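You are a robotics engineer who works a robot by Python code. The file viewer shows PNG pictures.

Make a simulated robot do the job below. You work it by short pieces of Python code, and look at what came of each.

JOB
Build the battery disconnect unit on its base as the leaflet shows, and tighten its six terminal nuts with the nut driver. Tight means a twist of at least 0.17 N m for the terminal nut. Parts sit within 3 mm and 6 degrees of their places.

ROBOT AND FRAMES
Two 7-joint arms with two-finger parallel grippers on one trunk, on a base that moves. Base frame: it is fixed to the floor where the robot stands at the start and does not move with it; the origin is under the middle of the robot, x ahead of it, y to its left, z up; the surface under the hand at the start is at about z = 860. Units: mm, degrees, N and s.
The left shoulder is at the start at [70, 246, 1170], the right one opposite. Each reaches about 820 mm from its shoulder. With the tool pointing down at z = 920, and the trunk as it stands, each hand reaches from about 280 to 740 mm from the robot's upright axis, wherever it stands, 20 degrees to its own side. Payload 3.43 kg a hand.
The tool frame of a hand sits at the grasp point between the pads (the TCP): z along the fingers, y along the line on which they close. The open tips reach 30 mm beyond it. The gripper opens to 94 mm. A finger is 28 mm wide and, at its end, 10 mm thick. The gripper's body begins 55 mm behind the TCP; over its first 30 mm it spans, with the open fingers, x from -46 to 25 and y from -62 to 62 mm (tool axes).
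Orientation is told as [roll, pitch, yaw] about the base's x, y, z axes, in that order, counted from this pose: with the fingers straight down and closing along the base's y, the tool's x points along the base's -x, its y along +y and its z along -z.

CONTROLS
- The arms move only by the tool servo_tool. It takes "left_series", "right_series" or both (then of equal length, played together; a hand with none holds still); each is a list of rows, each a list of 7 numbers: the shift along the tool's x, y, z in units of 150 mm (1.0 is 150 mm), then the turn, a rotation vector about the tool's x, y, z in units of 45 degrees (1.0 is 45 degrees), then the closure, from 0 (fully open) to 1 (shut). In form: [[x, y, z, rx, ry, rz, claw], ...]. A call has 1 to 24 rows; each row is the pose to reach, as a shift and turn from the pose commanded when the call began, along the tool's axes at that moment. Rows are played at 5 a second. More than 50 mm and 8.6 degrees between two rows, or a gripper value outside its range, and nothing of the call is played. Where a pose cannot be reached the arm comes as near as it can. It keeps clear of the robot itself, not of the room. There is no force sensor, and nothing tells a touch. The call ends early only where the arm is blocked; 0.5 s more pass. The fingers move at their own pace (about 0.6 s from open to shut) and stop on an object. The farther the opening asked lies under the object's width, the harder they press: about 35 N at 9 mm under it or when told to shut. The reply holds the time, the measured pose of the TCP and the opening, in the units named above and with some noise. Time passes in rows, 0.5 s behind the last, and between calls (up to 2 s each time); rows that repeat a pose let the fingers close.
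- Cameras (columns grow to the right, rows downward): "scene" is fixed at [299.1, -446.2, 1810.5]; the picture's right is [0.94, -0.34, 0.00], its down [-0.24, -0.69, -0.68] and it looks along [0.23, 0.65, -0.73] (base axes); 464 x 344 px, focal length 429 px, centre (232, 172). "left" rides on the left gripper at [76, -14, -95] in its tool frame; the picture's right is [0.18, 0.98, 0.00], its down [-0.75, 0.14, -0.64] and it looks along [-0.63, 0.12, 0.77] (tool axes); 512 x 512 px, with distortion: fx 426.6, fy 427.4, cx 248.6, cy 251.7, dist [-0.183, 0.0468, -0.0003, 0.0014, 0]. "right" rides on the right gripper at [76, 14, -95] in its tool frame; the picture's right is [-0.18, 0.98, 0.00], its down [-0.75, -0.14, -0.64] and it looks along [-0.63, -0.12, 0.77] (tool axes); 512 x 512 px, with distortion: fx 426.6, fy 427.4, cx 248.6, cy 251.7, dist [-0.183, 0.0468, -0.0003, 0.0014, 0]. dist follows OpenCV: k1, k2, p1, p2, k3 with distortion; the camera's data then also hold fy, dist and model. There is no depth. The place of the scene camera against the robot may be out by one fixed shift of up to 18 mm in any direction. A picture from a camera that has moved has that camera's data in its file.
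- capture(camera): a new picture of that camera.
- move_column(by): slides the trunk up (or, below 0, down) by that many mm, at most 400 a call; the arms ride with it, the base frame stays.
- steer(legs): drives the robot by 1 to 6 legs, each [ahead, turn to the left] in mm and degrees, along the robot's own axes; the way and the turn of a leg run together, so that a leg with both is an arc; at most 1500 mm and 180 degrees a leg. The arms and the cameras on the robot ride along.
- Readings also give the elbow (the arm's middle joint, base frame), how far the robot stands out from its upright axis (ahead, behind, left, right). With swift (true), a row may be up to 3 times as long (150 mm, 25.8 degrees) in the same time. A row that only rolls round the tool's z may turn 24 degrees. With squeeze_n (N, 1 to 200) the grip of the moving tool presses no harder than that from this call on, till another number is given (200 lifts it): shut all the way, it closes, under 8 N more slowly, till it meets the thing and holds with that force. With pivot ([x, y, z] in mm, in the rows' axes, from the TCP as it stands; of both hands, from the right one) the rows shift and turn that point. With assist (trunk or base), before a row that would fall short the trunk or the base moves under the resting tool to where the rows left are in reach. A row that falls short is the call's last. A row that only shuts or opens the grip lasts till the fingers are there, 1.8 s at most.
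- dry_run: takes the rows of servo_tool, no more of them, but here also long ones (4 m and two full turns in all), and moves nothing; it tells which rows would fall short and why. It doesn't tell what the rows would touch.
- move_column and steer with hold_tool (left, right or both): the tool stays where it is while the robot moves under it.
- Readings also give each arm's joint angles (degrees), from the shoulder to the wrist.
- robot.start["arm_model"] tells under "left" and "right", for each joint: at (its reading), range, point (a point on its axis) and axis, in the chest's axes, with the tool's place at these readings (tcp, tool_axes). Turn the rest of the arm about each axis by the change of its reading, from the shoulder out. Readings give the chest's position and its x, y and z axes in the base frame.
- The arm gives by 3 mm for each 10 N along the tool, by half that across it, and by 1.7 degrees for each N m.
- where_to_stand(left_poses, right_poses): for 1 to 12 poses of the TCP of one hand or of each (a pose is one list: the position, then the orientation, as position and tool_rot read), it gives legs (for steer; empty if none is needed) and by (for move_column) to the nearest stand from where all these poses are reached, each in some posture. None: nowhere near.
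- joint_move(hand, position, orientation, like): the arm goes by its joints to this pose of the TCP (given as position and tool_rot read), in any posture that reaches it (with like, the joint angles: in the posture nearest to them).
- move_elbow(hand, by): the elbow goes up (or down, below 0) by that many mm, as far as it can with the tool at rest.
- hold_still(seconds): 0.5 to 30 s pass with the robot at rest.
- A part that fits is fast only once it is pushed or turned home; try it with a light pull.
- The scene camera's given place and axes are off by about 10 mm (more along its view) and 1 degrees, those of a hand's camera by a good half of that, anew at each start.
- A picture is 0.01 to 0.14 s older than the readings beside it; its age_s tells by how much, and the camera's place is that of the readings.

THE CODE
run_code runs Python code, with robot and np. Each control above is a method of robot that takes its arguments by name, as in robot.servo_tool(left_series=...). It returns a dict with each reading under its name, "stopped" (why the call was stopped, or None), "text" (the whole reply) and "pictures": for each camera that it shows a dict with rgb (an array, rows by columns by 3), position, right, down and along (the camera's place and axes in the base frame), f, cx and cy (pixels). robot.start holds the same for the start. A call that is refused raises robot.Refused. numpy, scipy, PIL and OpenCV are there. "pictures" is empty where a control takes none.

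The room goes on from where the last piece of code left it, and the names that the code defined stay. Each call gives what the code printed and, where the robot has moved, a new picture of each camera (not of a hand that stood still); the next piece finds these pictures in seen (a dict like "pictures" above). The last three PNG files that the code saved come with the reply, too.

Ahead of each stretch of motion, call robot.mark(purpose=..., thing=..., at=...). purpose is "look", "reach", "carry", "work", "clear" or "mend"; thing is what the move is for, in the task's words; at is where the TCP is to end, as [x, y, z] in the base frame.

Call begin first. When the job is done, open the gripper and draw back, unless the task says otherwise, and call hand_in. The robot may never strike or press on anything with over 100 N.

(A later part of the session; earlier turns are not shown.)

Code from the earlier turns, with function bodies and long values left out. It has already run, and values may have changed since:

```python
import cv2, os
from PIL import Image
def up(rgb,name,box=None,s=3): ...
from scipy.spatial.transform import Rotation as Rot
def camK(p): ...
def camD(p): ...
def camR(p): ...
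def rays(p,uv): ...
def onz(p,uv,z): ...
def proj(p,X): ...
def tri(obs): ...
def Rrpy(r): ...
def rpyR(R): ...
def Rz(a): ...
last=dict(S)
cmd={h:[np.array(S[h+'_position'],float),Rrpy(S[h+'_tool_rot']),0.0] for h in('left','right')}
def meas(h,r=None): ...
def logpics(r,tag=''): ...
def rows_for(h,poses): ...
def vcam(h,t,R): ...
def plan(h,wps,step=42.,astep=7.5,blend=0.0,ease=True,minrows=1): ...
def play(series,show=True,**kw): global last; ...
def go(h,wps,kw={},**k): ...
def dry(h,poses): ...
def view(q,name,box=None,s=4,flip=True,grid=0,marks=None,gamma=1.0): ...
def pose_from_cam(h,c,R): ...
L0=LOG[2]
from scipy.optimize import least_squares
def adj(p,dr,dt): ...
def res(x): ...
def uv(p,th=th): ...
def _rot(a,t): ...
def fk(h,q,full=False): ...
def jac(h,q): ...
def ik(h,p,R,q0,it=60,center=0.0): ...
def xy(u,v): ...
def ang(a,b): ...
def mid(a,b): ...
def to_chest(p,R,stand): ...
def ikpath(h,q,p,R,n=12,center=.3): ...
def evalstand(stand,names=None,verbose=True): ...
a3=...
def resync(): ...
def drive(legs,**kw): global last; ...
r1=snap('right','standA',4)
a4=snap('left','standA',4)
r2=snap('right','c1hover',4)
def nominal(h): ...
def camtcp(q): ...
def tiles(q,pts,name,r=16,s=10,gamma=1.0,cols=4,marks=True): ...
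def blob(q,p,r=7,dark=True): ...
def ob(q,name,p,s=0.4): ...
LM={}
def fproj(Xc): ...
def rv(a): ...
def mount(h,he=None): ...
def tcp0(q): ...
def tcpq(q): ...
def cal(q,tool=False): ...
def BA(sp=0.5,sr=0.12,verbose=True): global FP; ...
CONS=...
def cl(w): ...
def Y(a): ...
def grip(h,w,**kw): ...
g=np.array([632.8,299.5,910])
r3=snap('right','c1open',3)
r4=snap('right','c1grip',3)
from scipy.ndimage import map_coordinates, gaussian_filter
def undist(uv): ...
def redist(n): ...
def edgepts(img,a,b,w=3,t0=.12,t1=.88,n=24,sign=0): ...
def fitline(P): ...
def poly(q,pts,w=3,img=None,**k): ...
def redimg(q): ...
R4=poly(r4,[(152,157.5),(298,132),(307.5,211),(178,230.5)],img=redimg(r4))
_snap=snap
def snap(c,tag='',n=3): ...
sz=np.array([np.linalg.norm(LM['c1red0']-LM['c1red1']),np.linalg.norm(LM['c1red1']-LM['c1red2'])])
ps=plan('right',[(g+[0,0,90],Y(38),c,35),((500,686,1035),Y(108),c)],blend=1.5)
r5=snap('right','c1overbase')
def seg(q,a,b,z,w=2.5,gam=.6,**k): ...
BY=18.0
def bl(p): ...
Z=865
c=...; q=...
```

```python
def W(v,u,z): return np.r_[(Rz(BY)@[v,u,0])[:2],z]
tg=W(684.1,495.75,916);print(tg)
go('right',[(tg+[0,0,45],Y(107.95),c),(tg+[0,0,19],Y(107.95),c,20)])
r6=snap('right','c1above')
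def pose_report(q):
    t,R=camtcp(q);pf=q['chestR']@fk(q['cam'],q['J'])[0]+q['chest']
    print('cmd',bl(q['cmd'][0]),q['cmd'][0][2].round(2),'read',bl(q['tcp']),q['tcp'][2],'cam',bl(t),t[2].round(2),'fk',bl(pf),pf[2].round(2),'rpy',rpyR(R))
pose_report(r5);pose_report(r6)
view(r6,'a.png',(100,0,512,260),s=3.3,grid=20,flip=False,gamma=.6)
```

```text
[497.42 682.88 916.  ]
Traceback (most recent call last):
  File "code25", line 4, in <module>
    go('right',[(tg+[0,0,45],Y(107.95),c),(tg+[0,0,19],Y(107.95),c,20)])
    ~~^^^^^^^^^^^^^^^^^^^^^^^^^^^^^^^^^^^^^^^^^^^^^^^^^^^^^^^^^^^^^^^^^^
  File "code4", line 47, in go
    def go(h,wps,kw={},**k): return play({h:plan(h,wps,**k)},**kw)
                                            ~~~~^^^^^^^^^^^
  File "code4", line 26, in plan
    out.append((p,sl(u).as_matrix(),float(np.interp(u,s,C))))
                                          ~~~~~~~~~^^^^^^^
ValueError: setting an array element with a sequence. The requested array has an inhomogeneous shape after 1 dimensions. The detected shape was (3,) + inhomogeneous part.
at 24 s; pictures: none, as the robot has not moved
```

```python
_plan=plan
def plan(h,wps,**k):
    cc=cmd[h][2];o=[]
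    for w in wps:
        w=list(w)
        if len(w)<3: w.append(None)
        if w[2] is None: w[2]=cc
        cc=w[2];o.append(tuple(w))
    return _plan(h,o,**k)
go('right',[(tg+[0,0,45],Y(107.95)),(tg+[0,0,19],Y(107.95),None,20)])
r6=snap('right','c1above')
def pose_report(q):
    t,R=camtcp(q);pf=q['chestR']@fk(q['cam'],q['J'])[0]+q['chest']
    print('cmd',bl(q['cmd'][0]),q['cmd'][0][2].round(2),'read',bl(q['tcp']),q['tcp'][2],'cam',bl(t),t[2].round(2),'fk',bl(pf),pf[2].round(2),'rpy',rpyR(R))
pose_report(r5);pose_report(r6)
view(r6,'a.png',(100,0,512,260),s=3.3,grid=20,flip=False,gamma=.6)
```

```text
t=25.6 right pos [497.  685.3 934.1] rot [-0.1, -0.1, 108.1] w 43.5 err [-0.42  2.42 -0.9 ] [ 0.13 -0.06  0.15] J [133.1, -11.9, 18.8, 87.7, 5.4, -52.1, -33.0]
cmd [687.51 497.92] 1035.0 read [685.48 498.79] 1035.5 cam [685.01 497.16] 1035.97 fk [685.15 498.21] 1035.72 rpy [ -0.23  -0.16 107.82]
cmd [684.1  495.75] 935.0 read [684.44 498.18] 934.1 cam [684.26 497.52] 934.38 fk [684.29 497.34] 934.19 rpy [  0.01  -0.06 107.89]
at 26 s; pictures: scene, right, a.png
```

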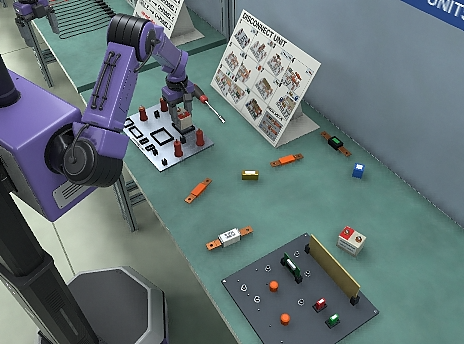

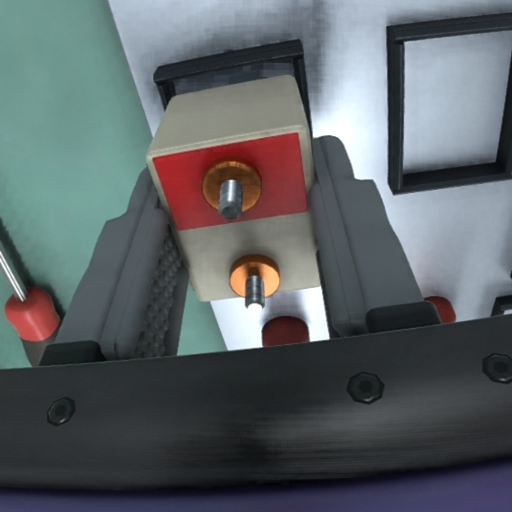

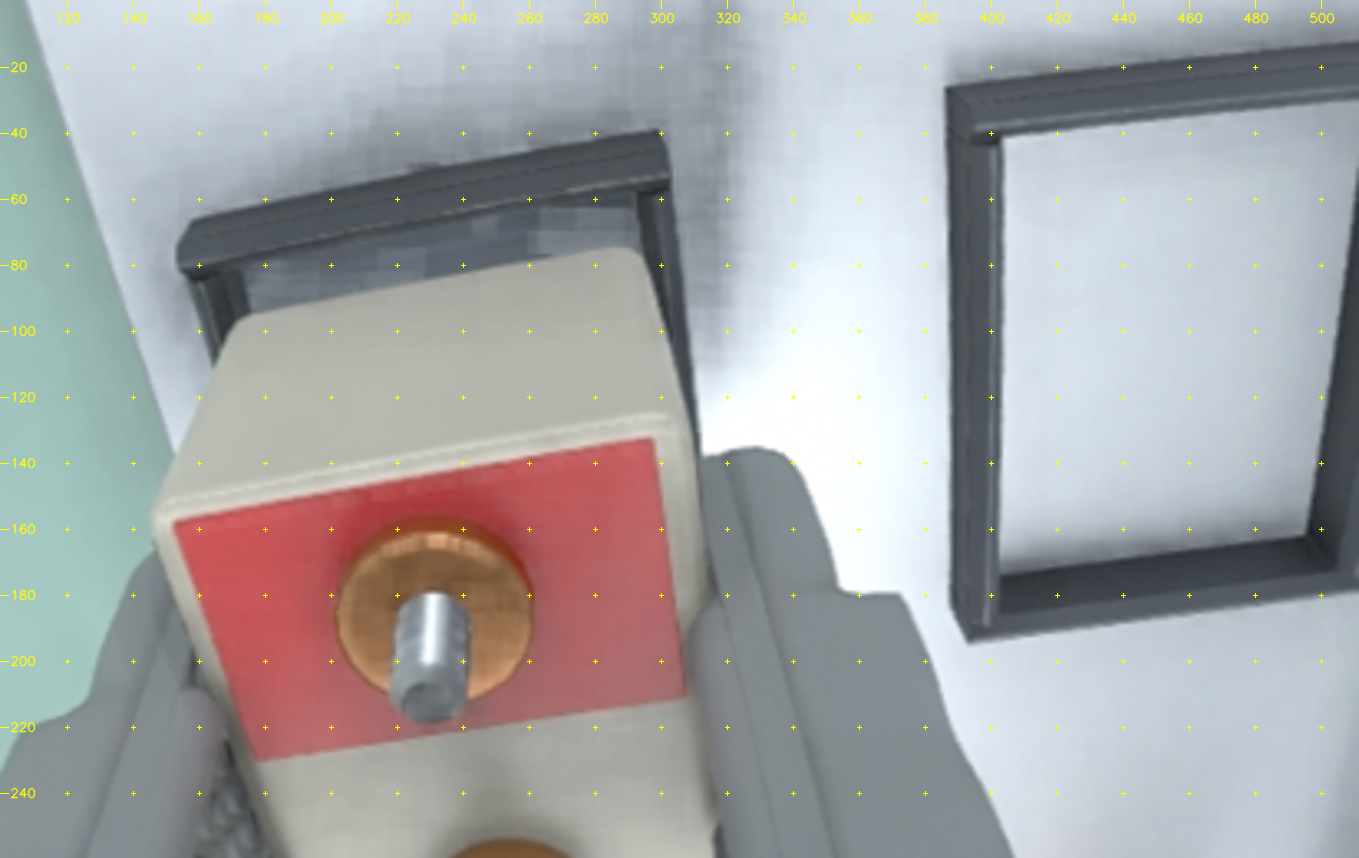

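```python
for Z in (865,866,867):
  print(Z)
  for n,q,a,b in [('back edge',r6,(107,0),(151,130)),('back edge',r5,(172,0),(194.5,90)),('B near outer',r6,(159,66),(299,39)),('B near outer',r5,(197,13.5),(254,0.5)),('F near outer',r6,(386.5,26),(511,12.5)),
 ('F far inner',r6,(402.5,174),(495,162)),('F far inner',r5,(357.5,91),(426,82.5)),('F front inner',r6,(510,35),(495,162)),('F front inner',r5,(428,0),(426.3,82)),('F back outer',r6,(386.5,26),(388,183)),('F back outer',r5,(343,0),(349.7,97))]:
    c_,a_=seg(q,a,b,Z);print(f'  {n:18s}',q['tag'],bl(c_),round(a_,2))
qt=cal(r6,True)
print('held bottom edge',onz(qt,[(180,93.5),(280,75.3)],50.1))
```

```text
865
  back edge          c1above [722.48 459.25] 108.07
  back edge          c1overbase [721.53 477.68] 107.78
  B near outer       c1above [684.37 462.75] 17.87
  B near outer       c1overbase [693.26 461.91] 17.87
  F near outer       c1above [602.22 462.8 ] 17.99
  F far inner        c1above [598.11 526.67] 17.86
  F far inner        c1overbase [597.81 525.5 ] 17.94
  F front inner      c1above [576.85 497.73] 108.35
  F front inner      c1overbase [576.53 499.12] 107.87
  F back outer       c1above [626.54 493.16] 108.03
  F back outer       c1overbase [625.93 497.12] 108.01
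866
  back edge          c1above [722.14 459.04] 108.07
  back edge          c1overbase [721.33 477.48] 107.78
  B near outer       c1above [684.27 462.51] 17.87
  B near outer       c1overbase [693.17 461.77] 17.87
  F near outer       c1above [602.63 462.56] 17.99
  F far inner        c1above [598.54 526.04] 17.86
  F far inner        c1overbase [598.08 525.12] 17.94
  F front inner      c1above [577.42 497.28] 108.35
  F front inner      c1overbase [576.89 498.84] 107.87
  F back outer       c1above [626.8  492.74] 108.03
  F back outer       c1overbase [626.09 496.85] 108.01
867
  back edge          c1above [721.81 458.83] 108.07
  back edge          c1overbase [721.13 477.28] 107.78
  B near outer       c1above [684.18 462.27] 17.87
  B near outer       c1overbase [693.08 461.63] 17.87
  F near outer       c1above [603.04 462.32] 17.99
  F far inner        c1above [598.98 525.41] 17.86
  F far inner        c1overbase [598.35 524.74] 17.94
  F front inner      c1above [577.98 496.82] 108.35
  F front inner      c1overbase [577.24 498.56] 107.87
  F back outer       c1above [627.06 492.32] 108.03
  F back outer       c1overbase [626.26 496.57] 108.01
held bottom edge [[ 28.92 -17.44  50.1 ]
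 [ 28.7   17.06  50.1 ]]
at 26 s; pictures: none, as the robot has not moved
```

```python
def tcp0(q):
    t,R=camtcp(q);ts=[t,q['tcp']];Rs=[R,q['R']]
    if 'J' in q:
        pf,Rf=fk(q['cam'],q['J']);ts.append(q['chestR']@pf+q['chest']);Rs.append(q['chestR']@Rf)
    return np.mean(ts,0),Rot.from_matrix(np.array(Rs)).mean().as_matrix()
tg=W(684.4,494.7,916)
robot.mark(purpose='work',thing='contactor',at=tg.tolist())
go('right',[(tg+[0,0,11],Y(107.95),None,5),(tg+[0,0,-4],Y(107.95),None,5)],ease=False)
r7=snap('right','c1pressed');pose_report(r7)
R7=poly(r7,R4,img=redimg(r7));print(R7-R4)
view(r7,'a.png',(100,0,512,260),s=3.3,grid=20,flip=False,gamma=.6)
```

```text
t=27.1 right pos [498.2 683.3 919.1] rot [-0.1, -0.1, 108.0] w 43.5 err [0.17 1.32 7.1 ] [ 0.13 -0.06  0.05] J [130.8, -12.2, 18.1, 87.0, 4.6, -50.3, -33.6]
cmd [684.4 494.7] 912.0 read [684.97 495.9 ] 919.1 cam [683.52 494.98] 919.52 fk [685.65 494.92] 919.29 rpy [  0.01  -0.02 107.78]
[[0.2  0.03]
 [0.17 0.04]
 [0.56 0.26]
 [0.04 0.19]]
at 27 s; pictures: scene, right, a.png
```

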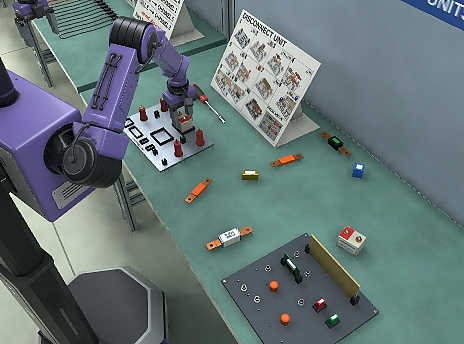

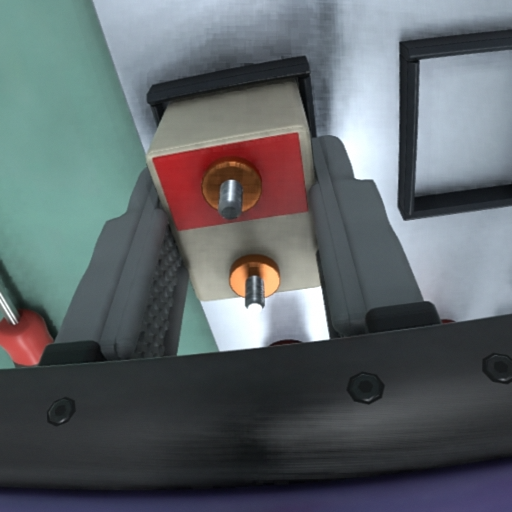

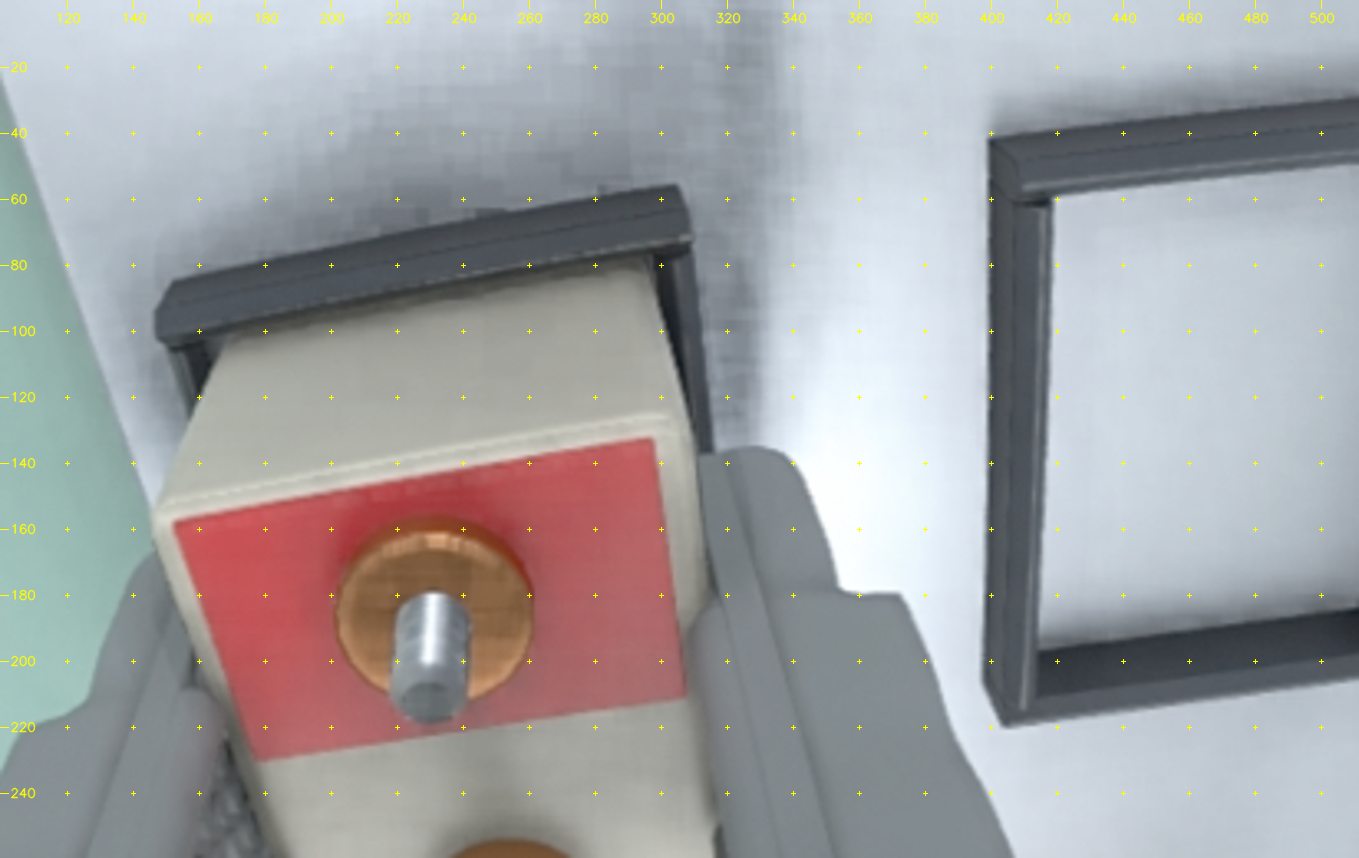

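```python
E={'c1overbase':(r5,{'near':((197,13.5),(254,0.5)),'far':((357.5,91),(426,82.5)),'back':((172,0),(194.5,90)),'Fback':((343,0),(349.7,97))}),
'c1above':(r6,{'near':((159,66),(299,39)),'far':((402.5,174),(495,162)),'back':((107,0),(151,130)),'Fback':((386.5,26),(388,183))}),
'c1pressed':(r7,{'near':((152,85),(305,55.5)),'far':((414,196.5),(511,184)),'back':((92,0),(146,150)),'Fback':((399.5,42),(397.5,205))})}
for Z in (865,866,867,868,869):
    print(Z,end=' ')
    for k,(q,e) in E.items():
        m={n:bl(seg(q,*ab,Z)[0]) for n,ab in e.items()}
        print(k,round(m['far'][1]-m['near'][1],2),round(m['back'][0]-m['Fback'][0],2),end=' | ')
    print()
print([tcpq(q)[0] for q in(r3,r4,r5,r6,r7)])
for z in(858,860,862): print('a4 plate bottom edge',z,bl(seg(a4,(214,281.5),(354,332),z,w=1.5)[0]),'top',bl(seg(a4,(213,285),(355.5,336),867,w=1.5)[0]))
qt=cal(r4,True)
def segt(q,a,b,z,w=2.5,gam=.6):
    X=onz(cal(q,True),edgepts(255*(q['rgb'].astype(float)/255)**gam,a,b,w=w),z);return np.median(X,0)
print('top near edge',segt(r5,(155,151),(295,125.5),5.5,w=1.5),[segt(r5,(176,94.3),(284,75),z) for z in(48,50,52)])
print('far top edge',segt(r5,(203,301),(318,286.5),5.5))
view(r7,'a.png',(140,45,330,135),s=7,grid=10,flip=False,gamma=.5)
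```

```text
865 c1overbase 63.52 95.61 | c1above 63.89 95.93 | c1pressed 64.24 96.4 | 
866 c1overbase 63.28 95.25 | c1above 63.5 95.34 | c1pressed 63.81 95.74 | 
867 c1overbase 63.04 94.89 | c1above 63.1 94.75 | c1pressed 63.37 95.09 | 
868 c1overbase 62.8 94.52 | c1above 62.71 94.16 | c1pressed 62.94 94.43 | 
869 c1overbase 62.56 94.16 | c1above 62.32 93.57 | c1pressed 62.5 93.78 | 
[array([631.69, 300.34, 909.43]), array([631.18, 299.32, 911.09]), array([ 497.87,  685.5 , 1035.7 ]), array([497.05, 684.79, 934.22]), array([498.15, 682.62, 919.3 ])]
a4 plate bottom edge 858 [609.19 663.32] top [615.67 665.77]
a4 plate bottom edge 860 [608.04 665.12] top [615.67 665.77]
a4 plate bottom edge 862 [606.89 666.92] top [615.67 665.77]
top near edge [29.81  0.78  5.5 ] [array([29.21,  0.26, 48.  ]), array([28.58,  0.05, 50.  ]), array([27.95, -0.17, 52.  ])]
far top edge [-26.63   0.34   5.5 ]
at 27 s; pictures: a.png
```

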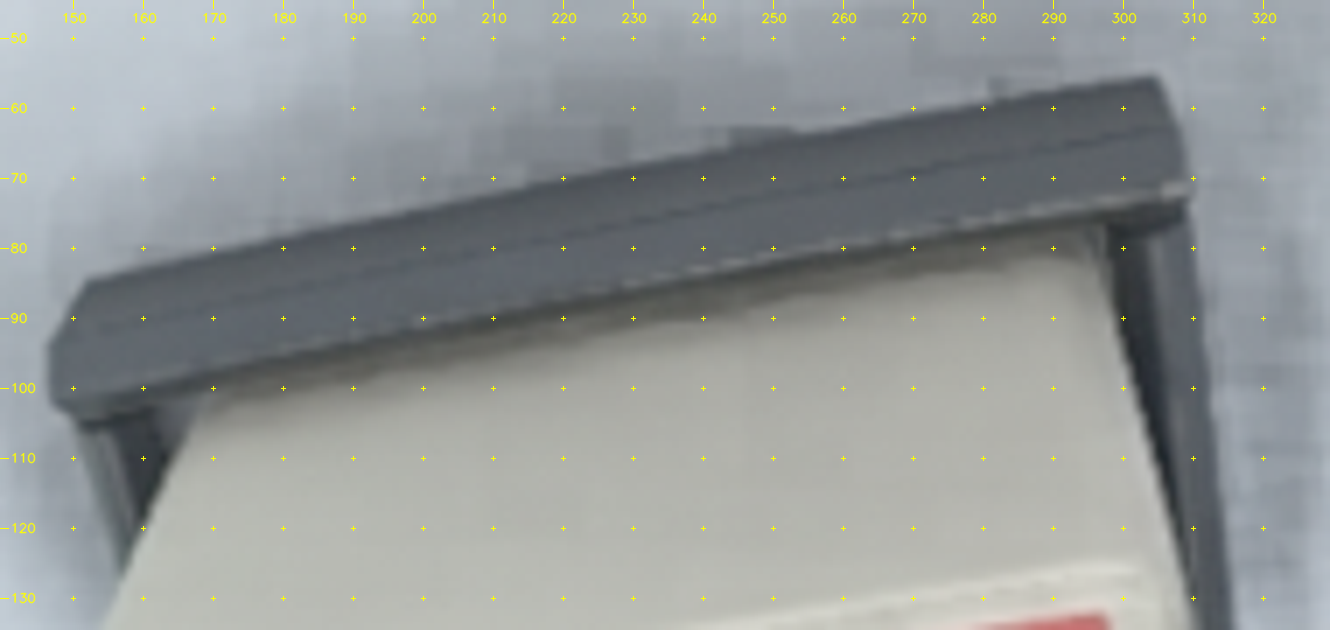

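```python
go('right',[(W(684.4,494.7,922.5),Y(107.95),None,6)],ease=False)
r8=snap('right','c1pull');pose_report(r8)
print(poly(r8,R4,img=redimg(r8))-R4)
Image.fromarray(np.vstack([view(q,None,(140,35,450,125),s=4,grid=10,flip=False,gamma=.5) for q in(r7,r8)])).save('a.png')
```

```text
t=27.9 right pos [499.1 682.5 922.9] rot [-0.1, -0.1, 108.0] w 43.5 err [1.07 0.52 0.4 ] [ 0.13 -0.06  0.05] J [131.8, -12.0, 18.4, 87.9, 4.7, -50.4, -33.5]
cmd [684.4 494.7] 922.5 read [685.58 494.87] 922.9 cam [683.7  494.58] 923.27 fk [683.92 495.75] 923.18 rpy [ -0.09  -0.11 107.86]
[[ 0.27  0.02]
 [ 0.11  0.04]
 [ 0.6   0.23]
 [-0.12  0.21]]
at 28 s; pictures: scene, right, a.png
```

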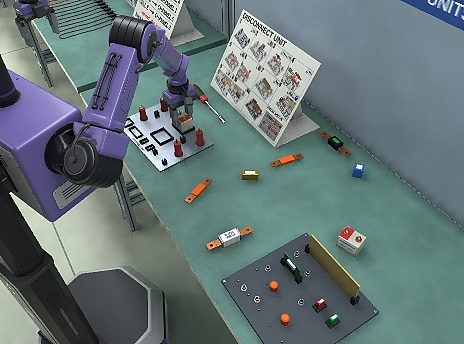

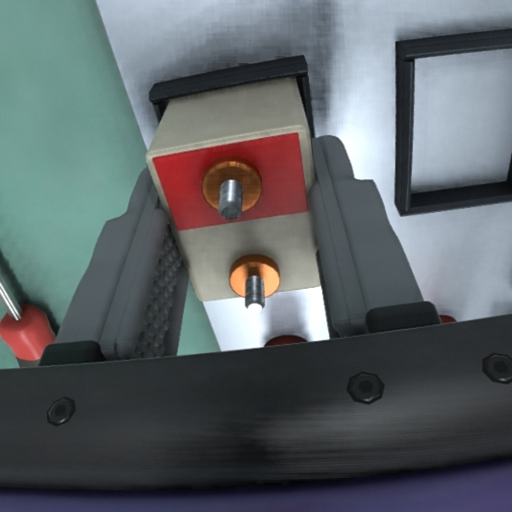

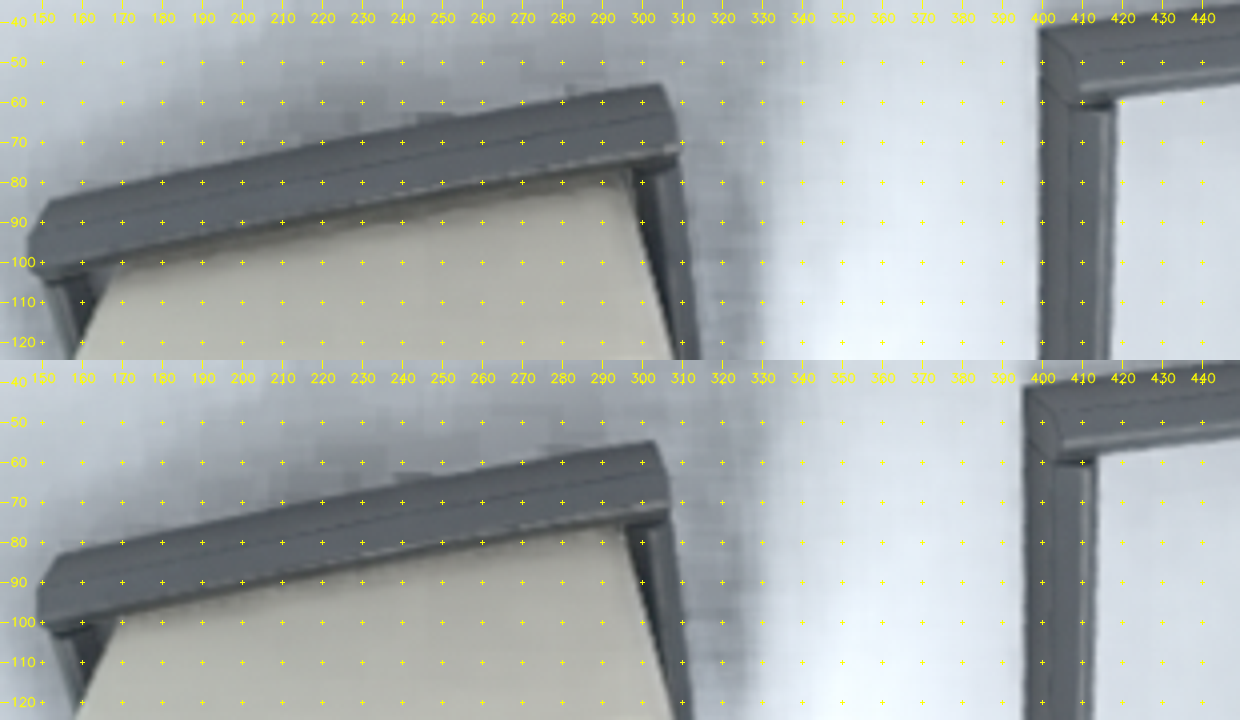

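```python
def ortho(q,c,half,z,res=0.5,yaw=0):
    n=int(2*half/res);g=(np.arange(n)-n/2+.5)*res;A,B=np.meshgrid(g,g)
    X=np.c_[A.ravel(),B.ravel(),np.zeros(n*n)]@Rz(yaw).T+np.r_[c[:2],z];p=cal(q)
    Xc=(X-p['position'])@camR(p);uv=fproj(Xc).astype(np.float32).reshape(n,n,2)
    ok=(Xc[:,2].reshape(n,n)>0)&(np.hypot(Xc[:,0],Xc[:,1])/np.abs(Xc[:,2])<1.1).reshape(n,n)
    uv[~ok]=-10
    return cv2.remap(q['rgb'].astype(np.float32),uv[...,0],uv[...,1],cv2.INTER_LINEAR,borderValue=0)
def greenmask(o):
    r,g,b=o[...,0],o[...,1],o[...,2];m=(g>r+18)&(g>b)&(g>115)
    return cv2.erode(m.astype(np.uint8),np.ones((13,13)))>0
def hp(o,m):
    g=o.mean(2);mf=m.astype(np.float32)
    f=lambda s:cv2.GaussianBlur(g*mf,(0,0),s)/(cv2.GaussianBlur(mf,(0,0),s)+1e-6)
    return (f(1.5)-f(8))*mf
def ncc_z(qa,qb,c,half,zs):
    out=[]
    for z in zs:
        a,b=ortho(qa,c,half,z),ortho(qb,c,half,z);m=greenmask(a)&greenmask(b);A,B=hp(a,m),hp(b,m)
        out.append((A*B).sum()/np.sqrt((A*A).sum()*(B*B).sum()))
    return np.array(out)
zs=np.arange(854,869,1.)
print(zs)
for a,b,c_ in[(r2,r3,(640,290)),(r2,r4,(640,290)),(r1,r2,(730,370)),(r5,r6,(560,740)),(L0,a3,(500,300))]: print(a['tag'],b['tag'],ncc_z(a,b,np.array(c_),130,zs))
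E['c1pull']=(r8,{'near':((154,83),(302,54.5)),'far':((410,193),(511,180)),'back':((96,0),(148,150)),'Fback':((396,41),(394,201))})
for k in('c1above','c1pressed','c1pull'):
    q,e=E[k];zt=tcpq(q)[0][2]-867
    print(k,zt.round(1),{n:segt(q,*ab,zt)[:2] for n,ab in e.items()})
```

```text
[854. 855. 856. 857. 858. 859. 860. 861. 862. 863. 864. 865. 866. 867. 868.]
c1hover c1open [0.77 0.79 0.8  0.8  0.81 0.81 0.81 0.8  0.79 0.79 0.78 0.77 0.76 0.75 0.73]
c1hover c1grip [0.81 0.82 0.83 0.84 0.84 0.84 0.84 0.83 0.83 0.82 0.8  0.79 0.78 0.77 0.76]
standA c1hover [0.59 0.63 0.67 0.71 0.73 0.75 0.76 0.75 0.74 0.7  0.66 0.62 0.57 0.52 0.48]
c1overbase c1above [0.65 0.67 0.69 0.71 0.73 0.75 0.76 0.77 0.78 0.78 0.77 0.77 0.76 0.75 0.75]
start park0 [0.77 0.79 0.81 0.82 0.83 0.83 0.83 0.82 0.81 0.8  0.77 0.75 0.72 0.69 0.66]
c1above 67.2 {'near': array([35.67,  0.38]), 'far': array([-27.47,  85.5 ]), 'back': array([ 39.68, -37.42]), 'Fback': array([ 6.52, 57.35])}
c1pressed 52.3 {'near': array([33.49,  0.39]), 'far': array([-29.79,  86.19]), 'back': array([ 40.64, -37.44]), 'Fback': array([ 4.74, 57.73])}
c1pull 56.1 {'near': array([32.76, -0.08]), 'far': array([-30.58,  87.  ]), 'back': array([ 39.51, -37.74]), 'Fback': array([ 4.15, 57.43])}
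at 28 s; pictures: none, as the robot has not moved
```

```python
go('right',[(W(684.4,494.9,928),Y(107.95),None,6),(W(684.4,494.9,919),Y(107.95),None,5),(W(684.4,494.9,907.5),Y(107.95),None,5)],ease=False)
r9=snap('right','c1pressed2');pose_report(r9)
go('right',[(W(684.4,494.9,921),Y(107.95),None,7)],ease=False)
r10=snap('right','c1pull2');pose_report(r10)
for q in(r7,r8,r9,r10):
    e=E['c1pressed'][1];m={n:segt(q,*ab,52.3,w=4.5)[:2] for n,ab in e.items()}
    print(q['tag'],'plate below TCP',(52.3+93)*95.15/(m['Fback'][1]-m['back'][1])-93,(52.3+93)*63.28/(m['near'][0]-m['far'][0])-93)
print(poly(r10,R4,img=redimg(r10))-R4)
```

```text
t=29.5 right pos [497.  683.2 918.6] rot [-0.1, -0.1, 108.0] w 43.5 err [-0.97  1.03 11.1 ] [ 0.13 -0.06  0.05] J [130.7, -12.2, 18.2, 86.9, 4.5, -50.4, -33.5]
cmd [684.4 494.9] 907.5 read [683.8  496.18] 918.6 cam [685.25 495.31] 919.13 fk [684.95 495.84] 919.59 rpy [ -0.1   -0.08 107.77]
t=30.2 right pos [496.9 683.2 918.7] rot [-0.1, -0.1, 108.0] w 43.5 err [-1.07  1.03 -2.3 ] [ 0.13 -0.06  0.05] J [131.5, -12.2, 18.3, 87.9, 4.4, -49.9, -33.4]
cmd [684.4 494.9] 921.0 read [683.7  496.21] 918.7 cam [685.18 495.36] 919.23 fk [684.66 496.67] 918.59 rpy [ -0.16  -0.07 107.76]
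c1pressed plate below TCP 52.27579851823995 52.32064084691169
c1pull plate below TCP 55.98865198579833 55.9886073688767
c1pressed2 plate below TCP 52.27283856139621 52.22836844457797
c1pull2 plate below TCP 52.34918643834666 52.20873923404872
[[ 0.27  0.02]
 [ 0.08  0.05]
 [ 0.7   0.22]
 [-0.14  0.21]]
at 30 s; pictures: scene, right
```

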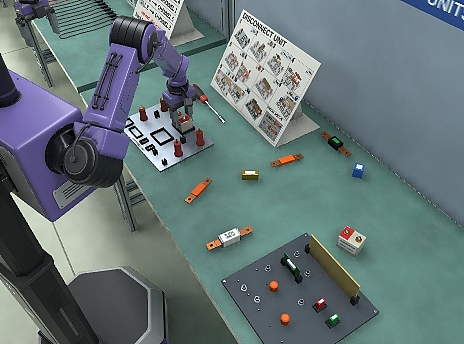

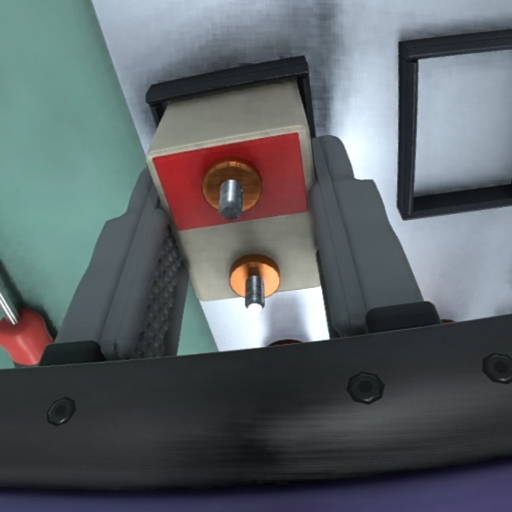

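```python
go('right',[(W(684.4,494.9,922.8),Y(107.95),None,7)],ease=False)
r11=snap('right','c1pull3');pose_report(r11)
for q in(r11,):
    e=E['c1pressed'][1];m={n:segt(q,*ab,52.3,w=4.5)[:2] for n,ab in e.items()}
    print(q['tag'],'plate below TCP',(52.3+93)*95.15/(m['Fback'][1]-m['back'][1])-93,(52.3+93)*63.28/(m['near'][0]-m['far'][0])-93)
```

```text
t=30.7 right pos [497.7 683.2 921. ] rot [-0.2, -0.1, 108.0] w 43.5 err [-0.27  1.03 -1.8 ] [ 0.16 -0.16  0.05] J [131.8, -12.2, 18.4, 88.0, 4.4, -50.1, -33.3]
cmd [684.4 494.9] 922.8 read [684.46 495.96] 921.0 cam [684.35 495.21] 921.88 fk [684.59 496.81] 920.94 rpy [ -0.17  -0.03 107.9 ]
c1pull3 plate below TCP 54.338699643919966 54.151829067856454
at 31 s; pictures: scene
```

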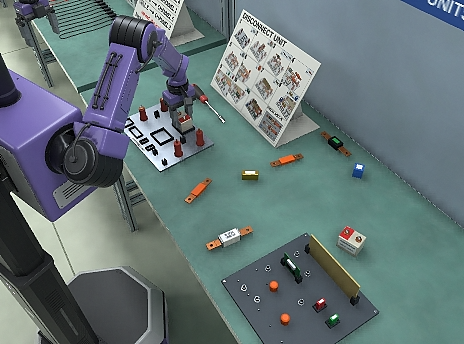

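```python
robot.mark(purpose='carry',thing='contactor',at=W(684.4,495,918).tolist())
go('right',[(W(684.4,494.9,917),Y(107.95),None,7)],ease=False)
robot.mark(purpose='clear',thing='contactor',at=W(650,400,1060).tolist())
ps=[(cmd['right'][0],cmd['right'][1],cl(58)),(cmd['right'][0]+[0,0,3],cmd['right'][1],cl(62))]
save=list(cmd['right']);cmd['right']=list(ps[-1])
ps+=plan('right',[(W(684.4,495,990),Y(108),cl(70),30),(W(640,410,1065),Y(110),0)],blend=1.0);cmd['right']=save
play({'right':ps});r12=snap('right','baseview',4);pose_report(r12)
view(r12,'a.png',(0,0,512,380),s=2.5,grid=20,flip=False,gamma=.8)
```

```text
t=31.3 right pos [497.8 683.5 918.8] rot [-0.2, -0.1, 108.0] w 43.5 err [-0.17  1.33  1.8 ] [ 0.16 -0.16  0.05] J [131.3, -12.3, 18.3, 87.7, 4.3, -49.9, -33.4]
t=34.1 right pos [ 481.1  587.8 1065.5] rot [-0.1, -0.2, 110.2] w 93.4 err [-0.88  0.1   0.5 ] [ 0.22 -0.03  0.2 ] J [160.0, 2.4, 19.7, 108.9, 6.0, -62.3, -35.1]
cmd [640. 410.] 1065.0 read [639.19 410.36] 1065.5 cam [639.75 410.14] 1067.2 fk [640.16 410.13] 1065.86 rpy [ -0.06  -0.07 109.94]
at 34 s; pictures: scene, right, a.png
```

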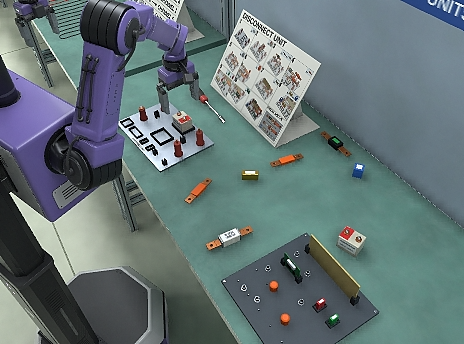

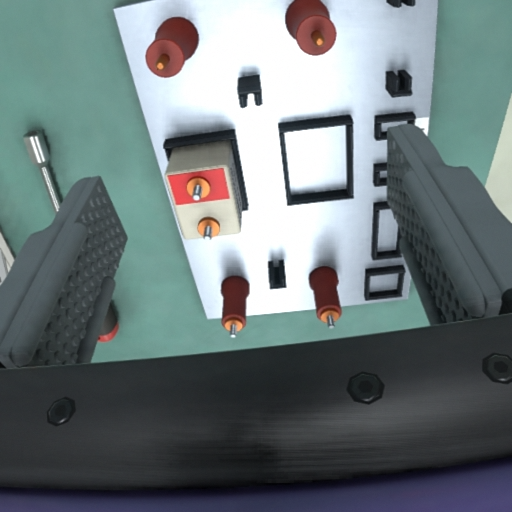

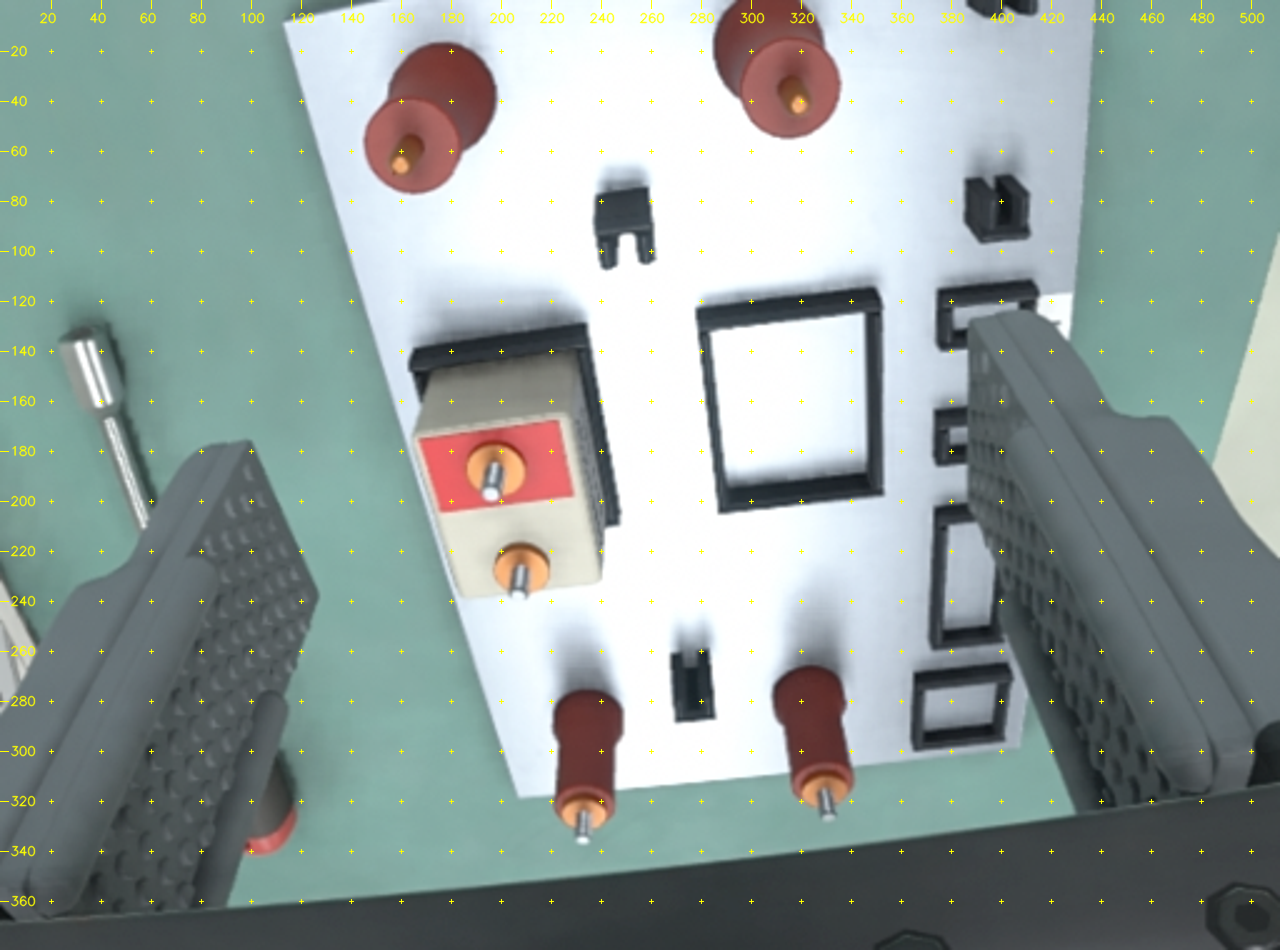

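```python
c2=mid('c2w','c2red')+[-3,-4,0];print(c2)
ps=plan('right',[((c2[0]+6,c2[1]-10,1005),Y(120),cl(75))]);d=dry('right',ps);print(len(ps),d)
if 'every row' in d:
    robot.mark(purpose='reach',thing='contactor',at=[float(c2[0]),float(c2[1]),912])
    play({'right':ps});r13=snap('right','c2hover',4);pose_report(r13)
    view(r13,'a.png',(0,0,512,380),s=2.5,grid=20,flip=False,gamma=.8)
```

```text
[790.44  66.91 905.  ]
16 every row is in reach
t=38.1 right pos [ 795.9   58.1 1002.5] rot [0.0, -0.1, 120.0] w 75.0 err [-0.54  1.19 -2.5 ] [0.09 0.05 0.  ] J [126.0, 58.3, -2.9, 33.3, 0.3, -93.9, -105.7]
cmd [ 775.05 -191.99] 1005.0 read [ 774.9  -190.69] 1002.5 cam [ 774.8  -191.38] 1002.22 fk [ 775.62 -190.86] 1002.25 rpy [ -0.02  -0.01 119.86]
at 38 s; pictures: scene, right, a.png
```

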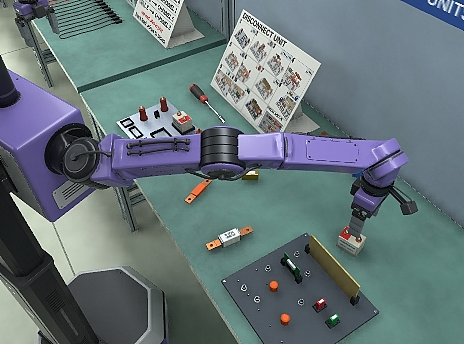

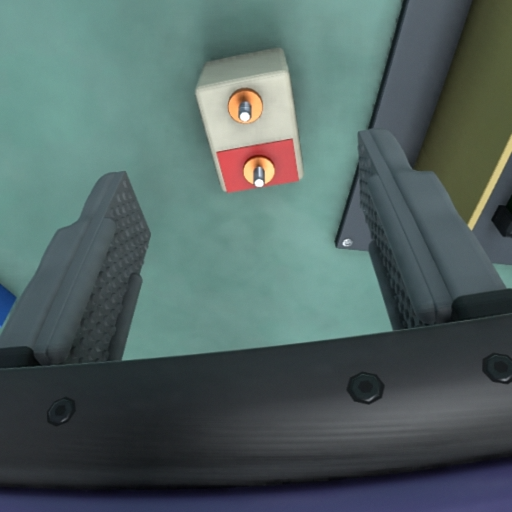

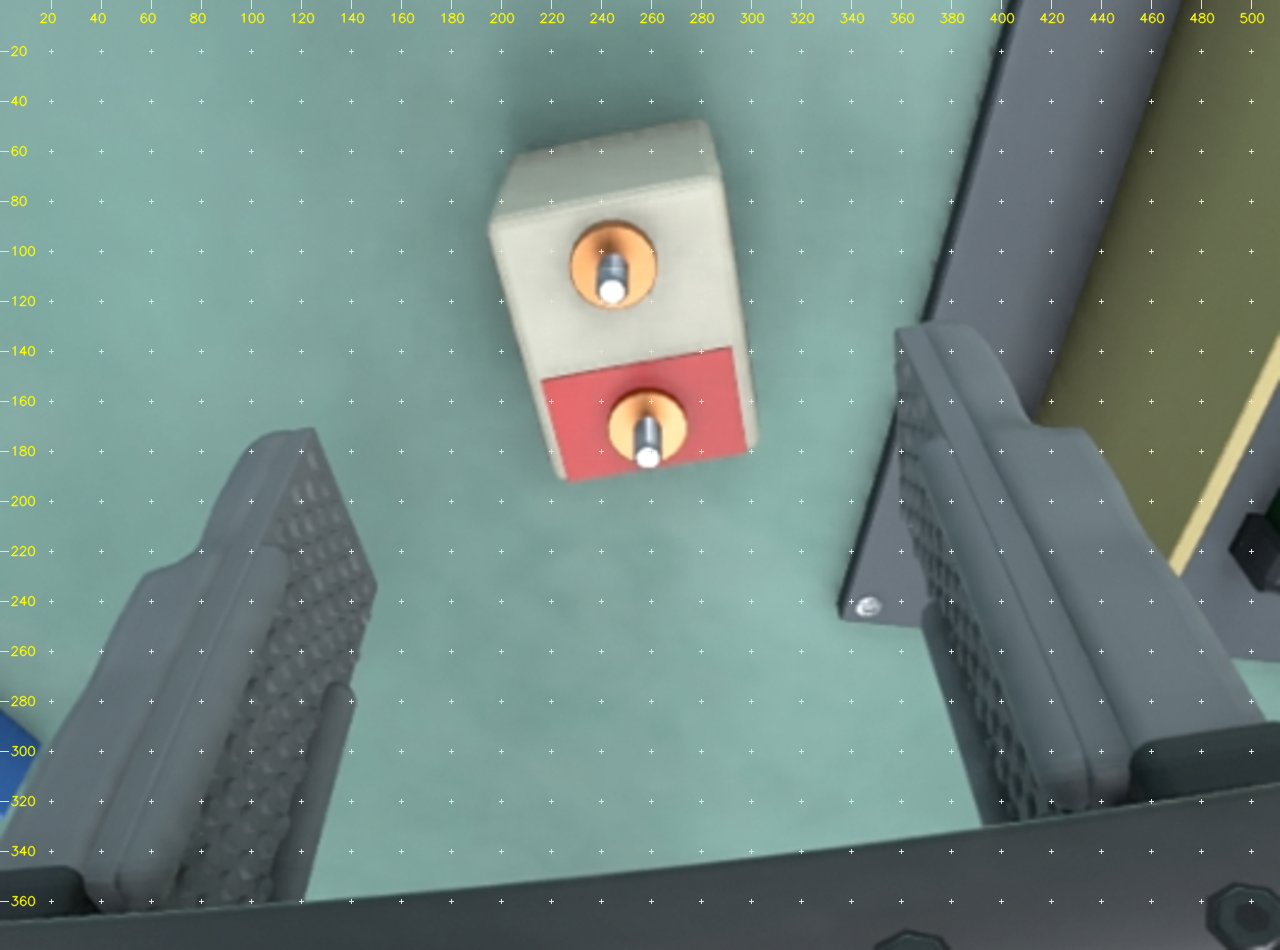

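```python
R13=poly(r13,[(216,151.5),(292.5,138.5),(298.5,180),(226.5,192)],img=redimg(r13))
X=onz(cal(r13),R13,905.6);print(X,np.linalg.norm(np.diff(np.r_[X,X[:1]],axis=0),axis=1))
yw=np.mean([np.degrees(np.arctan2(*(X[1]-X[0])[1::-1]))%360-90,np.degrees(np.arctan2(*(X[2]-X[3])[1::-1]))%360-90,np.degrees(np.arctan2(*(X[3]-X[0]+X[2]-X[1])[1::-1]))])
cc=X.mean(0)-15.55*Rz(yw)[:,0];print(yw,cc,onz(cal(r13),[(245,106),(258.5,170.5)],908.6).mean(0))
g=np.r_[cc[:2],912]
ps=plan('right',[(g+[0,0,45],Y(yw),cl(64)),(g,Y(yw),cl(62),25)]);d=dry('right',ps);print(d)
assert 'every row' in d and abs(yw-120)<6 and np.linalg.norm(cc[:2]-c2[:2])<15
play({'right':ps});r14=snap('right','c2open');pose_report(r14)
grip('right',25);r15=snap('right','c2grip');pose_report(r15)
view(r15,'a.png',(80,40,420,380),s=3,flip=False,grid=20)
```

```text
[[803.93  82.27 905.6 ]
 [771.3   63.15 905.6 ]
 [759.02  83.98 905.6 ]
 [791.55 103.03 905.6 ]] [37.82 24.19 37.7  24.18]
120.46680999879543 [789.33  69.71 905.6 ] [789.57  69.22 908.6 ]
every row is in reach
t=39.5 right pos [789.   70.8 911.1] rot [0.3, -0.2, 120.5] w 62.0 err [-0.33  1.09 -0.9 ] [0.02 0.36 0.03] J [117.1, 59.6, -0.6, 39.9, -2.3, -79.0, -110.6]
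cmd [ 772.24 -177.62] 912.0 read [ 772.26 -176.48] 911.1 cam [ 770.79 -176.45] 910.65 fk [ 771.69 -176.31] 910.91 rpy [  0.21  -0.15 120.4 ]
t=40.1 right pos [789.   70.7 911. ] rot [0.3, -0.2, 120.5] w 43.4 err [-0.33  0.99 -1.  ] [0.02 0.36 0.03] J [117.0, 59.6, -0.5, 39.8, -2.2, -79.1, -110.7]
cmd [ 772.24 -177.62] 912.0 read [ 772.23 -176.57] 911.0 cam [ 770.75 -176.57] 910.61 fk [ 771.82 -176.2 ] 910.99 rpy [  0.19  -0.19 120.4 ]
at 40 s; pictures: scene, right, a.png
```

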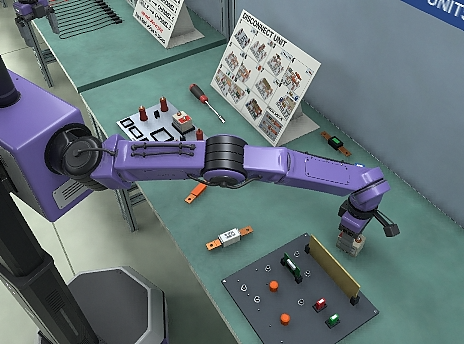

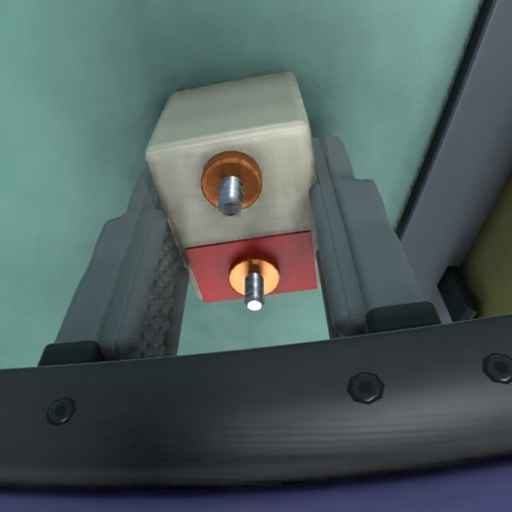

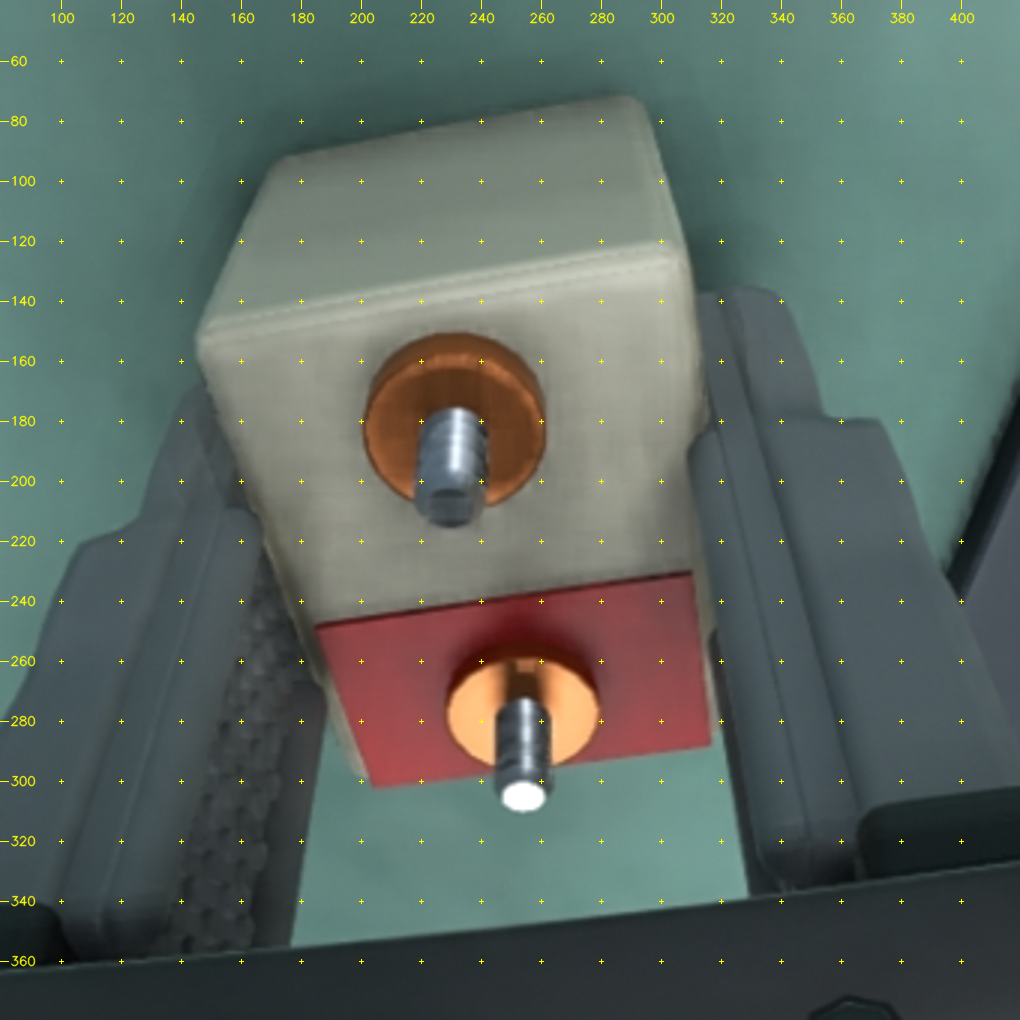

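```python
def circ(q,px,rad,z,w=2.5,a0=0,a1=360,tool=False,img=None,n=48,fixr=False,gam=.8,ret=False):
    """fit a horizontal circle (plane z) near pixel px; returns centre pixel, centre xyz, radius, rms"""
    p=cal(q,tool);C=onz(p,px,z);img=255*(q['rgb'].astype(float)/255)**gam if img is None else img
    for it in range(3):
        A=np.radians(np.linspace(a0,a1,n,endpoint=False));D=np.c_[np.cos(A),np.sin(A),0*A]
        P=proj(p,C+rad*D);Tn=proj(p,C+rad*np.c_[np.cos(A+.01),np.sin(A+.01),0*A])-P;Tn/=np.linalg.norm(Tn,axis=1,keepdims=True);N=np.c_[-Tn[:,1],Tn[:,0]]
        ww=w if it==0 else min(w,1.75);os_=np.arange(-ww,ww+.01,.25);out=[]
        for pp,nr in zip(P,N):
            c=pp+os_[:,None]*nr
            if c.min()<0 or c.max()>511: continue
            im3=img if img.ndim==3 else img[...,None]
            g=np.linalg.norm([np.gradient(map_coordinates(im3[...,k],c.T[::-1],order=3,prefilter=False)) for k in range(im3.shape[2])],axis=0)
            k=g.argmax();wt=np.clip(g-.5*g[k],0,None)*(np.abs(os_-os_[k])<=1.25)
            if wt.sum()>0: out.append(pp+nr*(wt@os_)/wt.sum())
        X=onz(p,np.array(out),z)[:,:2]
        f=least_squares(lambda x:np.r_[np.linalg.norm(X-x[:2],axis=1)-x[2],(x[2]-rad)*(100 if fixr else .05)],np.r_[C[:2],rad],loss='cauchy',f_scale=.12)
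        C=np.r_[f.x[:2],z];rad=f.x[2]
    return proj(p,C),C,rad,np.median(np.abs(f.fun))
def bright(q,p,r=5):
    g=q['rgb'].astype(float).min(2);x,y=int(round(p[0])),int(round(p[1]));c=g[y-r:y+r+1,x-r:x+r+1];yy,xx=np.mgrid[y-r:y+r+1,x-r:x+r+1]
    w=np.clip(c-(c.max()*.8),0,None)*(np.hypot(xx-x,yy-y)<=r);return np.array([(w*xx).sum(),(w*yy).sum()])/w.sum()
T=[]
for q,n,p,rad,z in[(r12,'postBRtop',(164.5,57.5),10,916),(r12,'postFRtop',(315.7,34.7),10,916),(L0,'postFRtop',(418.3,117.5),10,916),(r12,'postBRfoot',(176.5,39),13,878),(r12,'padBR',(198,188),7.5,916),(r12,'padBL',(208.5,228),7.5,916),(r10,'padBR',(231.7,186),7.5,916),(r10,'padBL',(254.3,279.5),7.5,916)]:
    c_,C,r_,e_=circ(q,p,rad,z);print(n,c_,bl(C),round(r_,2),round(e_,2));T.append((q,c_))
    if 'top' in n: ob(q,n,c_,.4)
for q,p in[(r12,(160,65.5)),(r12,(319,41)),(L0,(423.5,124)),(r12,(233,335.5)),(r12,(331,326)),(r5,(412.5,263.5)),(r12,(114,9.5)),(r12,(207,318.5)),(r12,(408,298.5)),(r12,(196,197)),(r12,(207,237.5)),(r10,(254.5,307.5))]: T.append((q,p))
tiles(None,T,'a.png',r=14,s=9,cols=5,gamma=.8)
for q in(r10,r15):
    print([circ(q,p,7.5,2.2,tool=True)[1:3] for p in([(231.7,186),(254.3,279.5)] if q is r10 else [(231,183),(253.7,277.5)])])
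```

```text
postBRtop [164.01  58.51] [684.49 392.7 ] 10.73 0.07
postFRtop [316.12  35.59] [599.76 392.87] 10.66 0.09
postFRtop [418.24 118.14] [602.02 393.22] 10.92 0.08
postBRfoot [176.92  38.61] [682.32 390.62] 13.7 0.23
padBR [197.91 187.96] [683.67 479.18] 7.72 0.09
padBL [208.16 226.71] [683.48 511.79] 8.75 0.28
padBR [231.63 187.74] [684.62 479.57] 7.8 0.08
padBL [254.35 280.67] [684.72 513.74] 7.68 0.1
[(array([16.85, -0.03,  2.2 ]), np.float64(7.751201189924928)), (array([-17.01,  -0.07,   2.2 ]), np.float64(7.622708139632027))]
[(array([17.62, -0.06,  2.2 ]), np.float64(7.923126876806671)), (array([-15.98,  -0.03,   2.2 ]), np.float64(7.688251359702133))]
at 40 s; pictures: a.png
```

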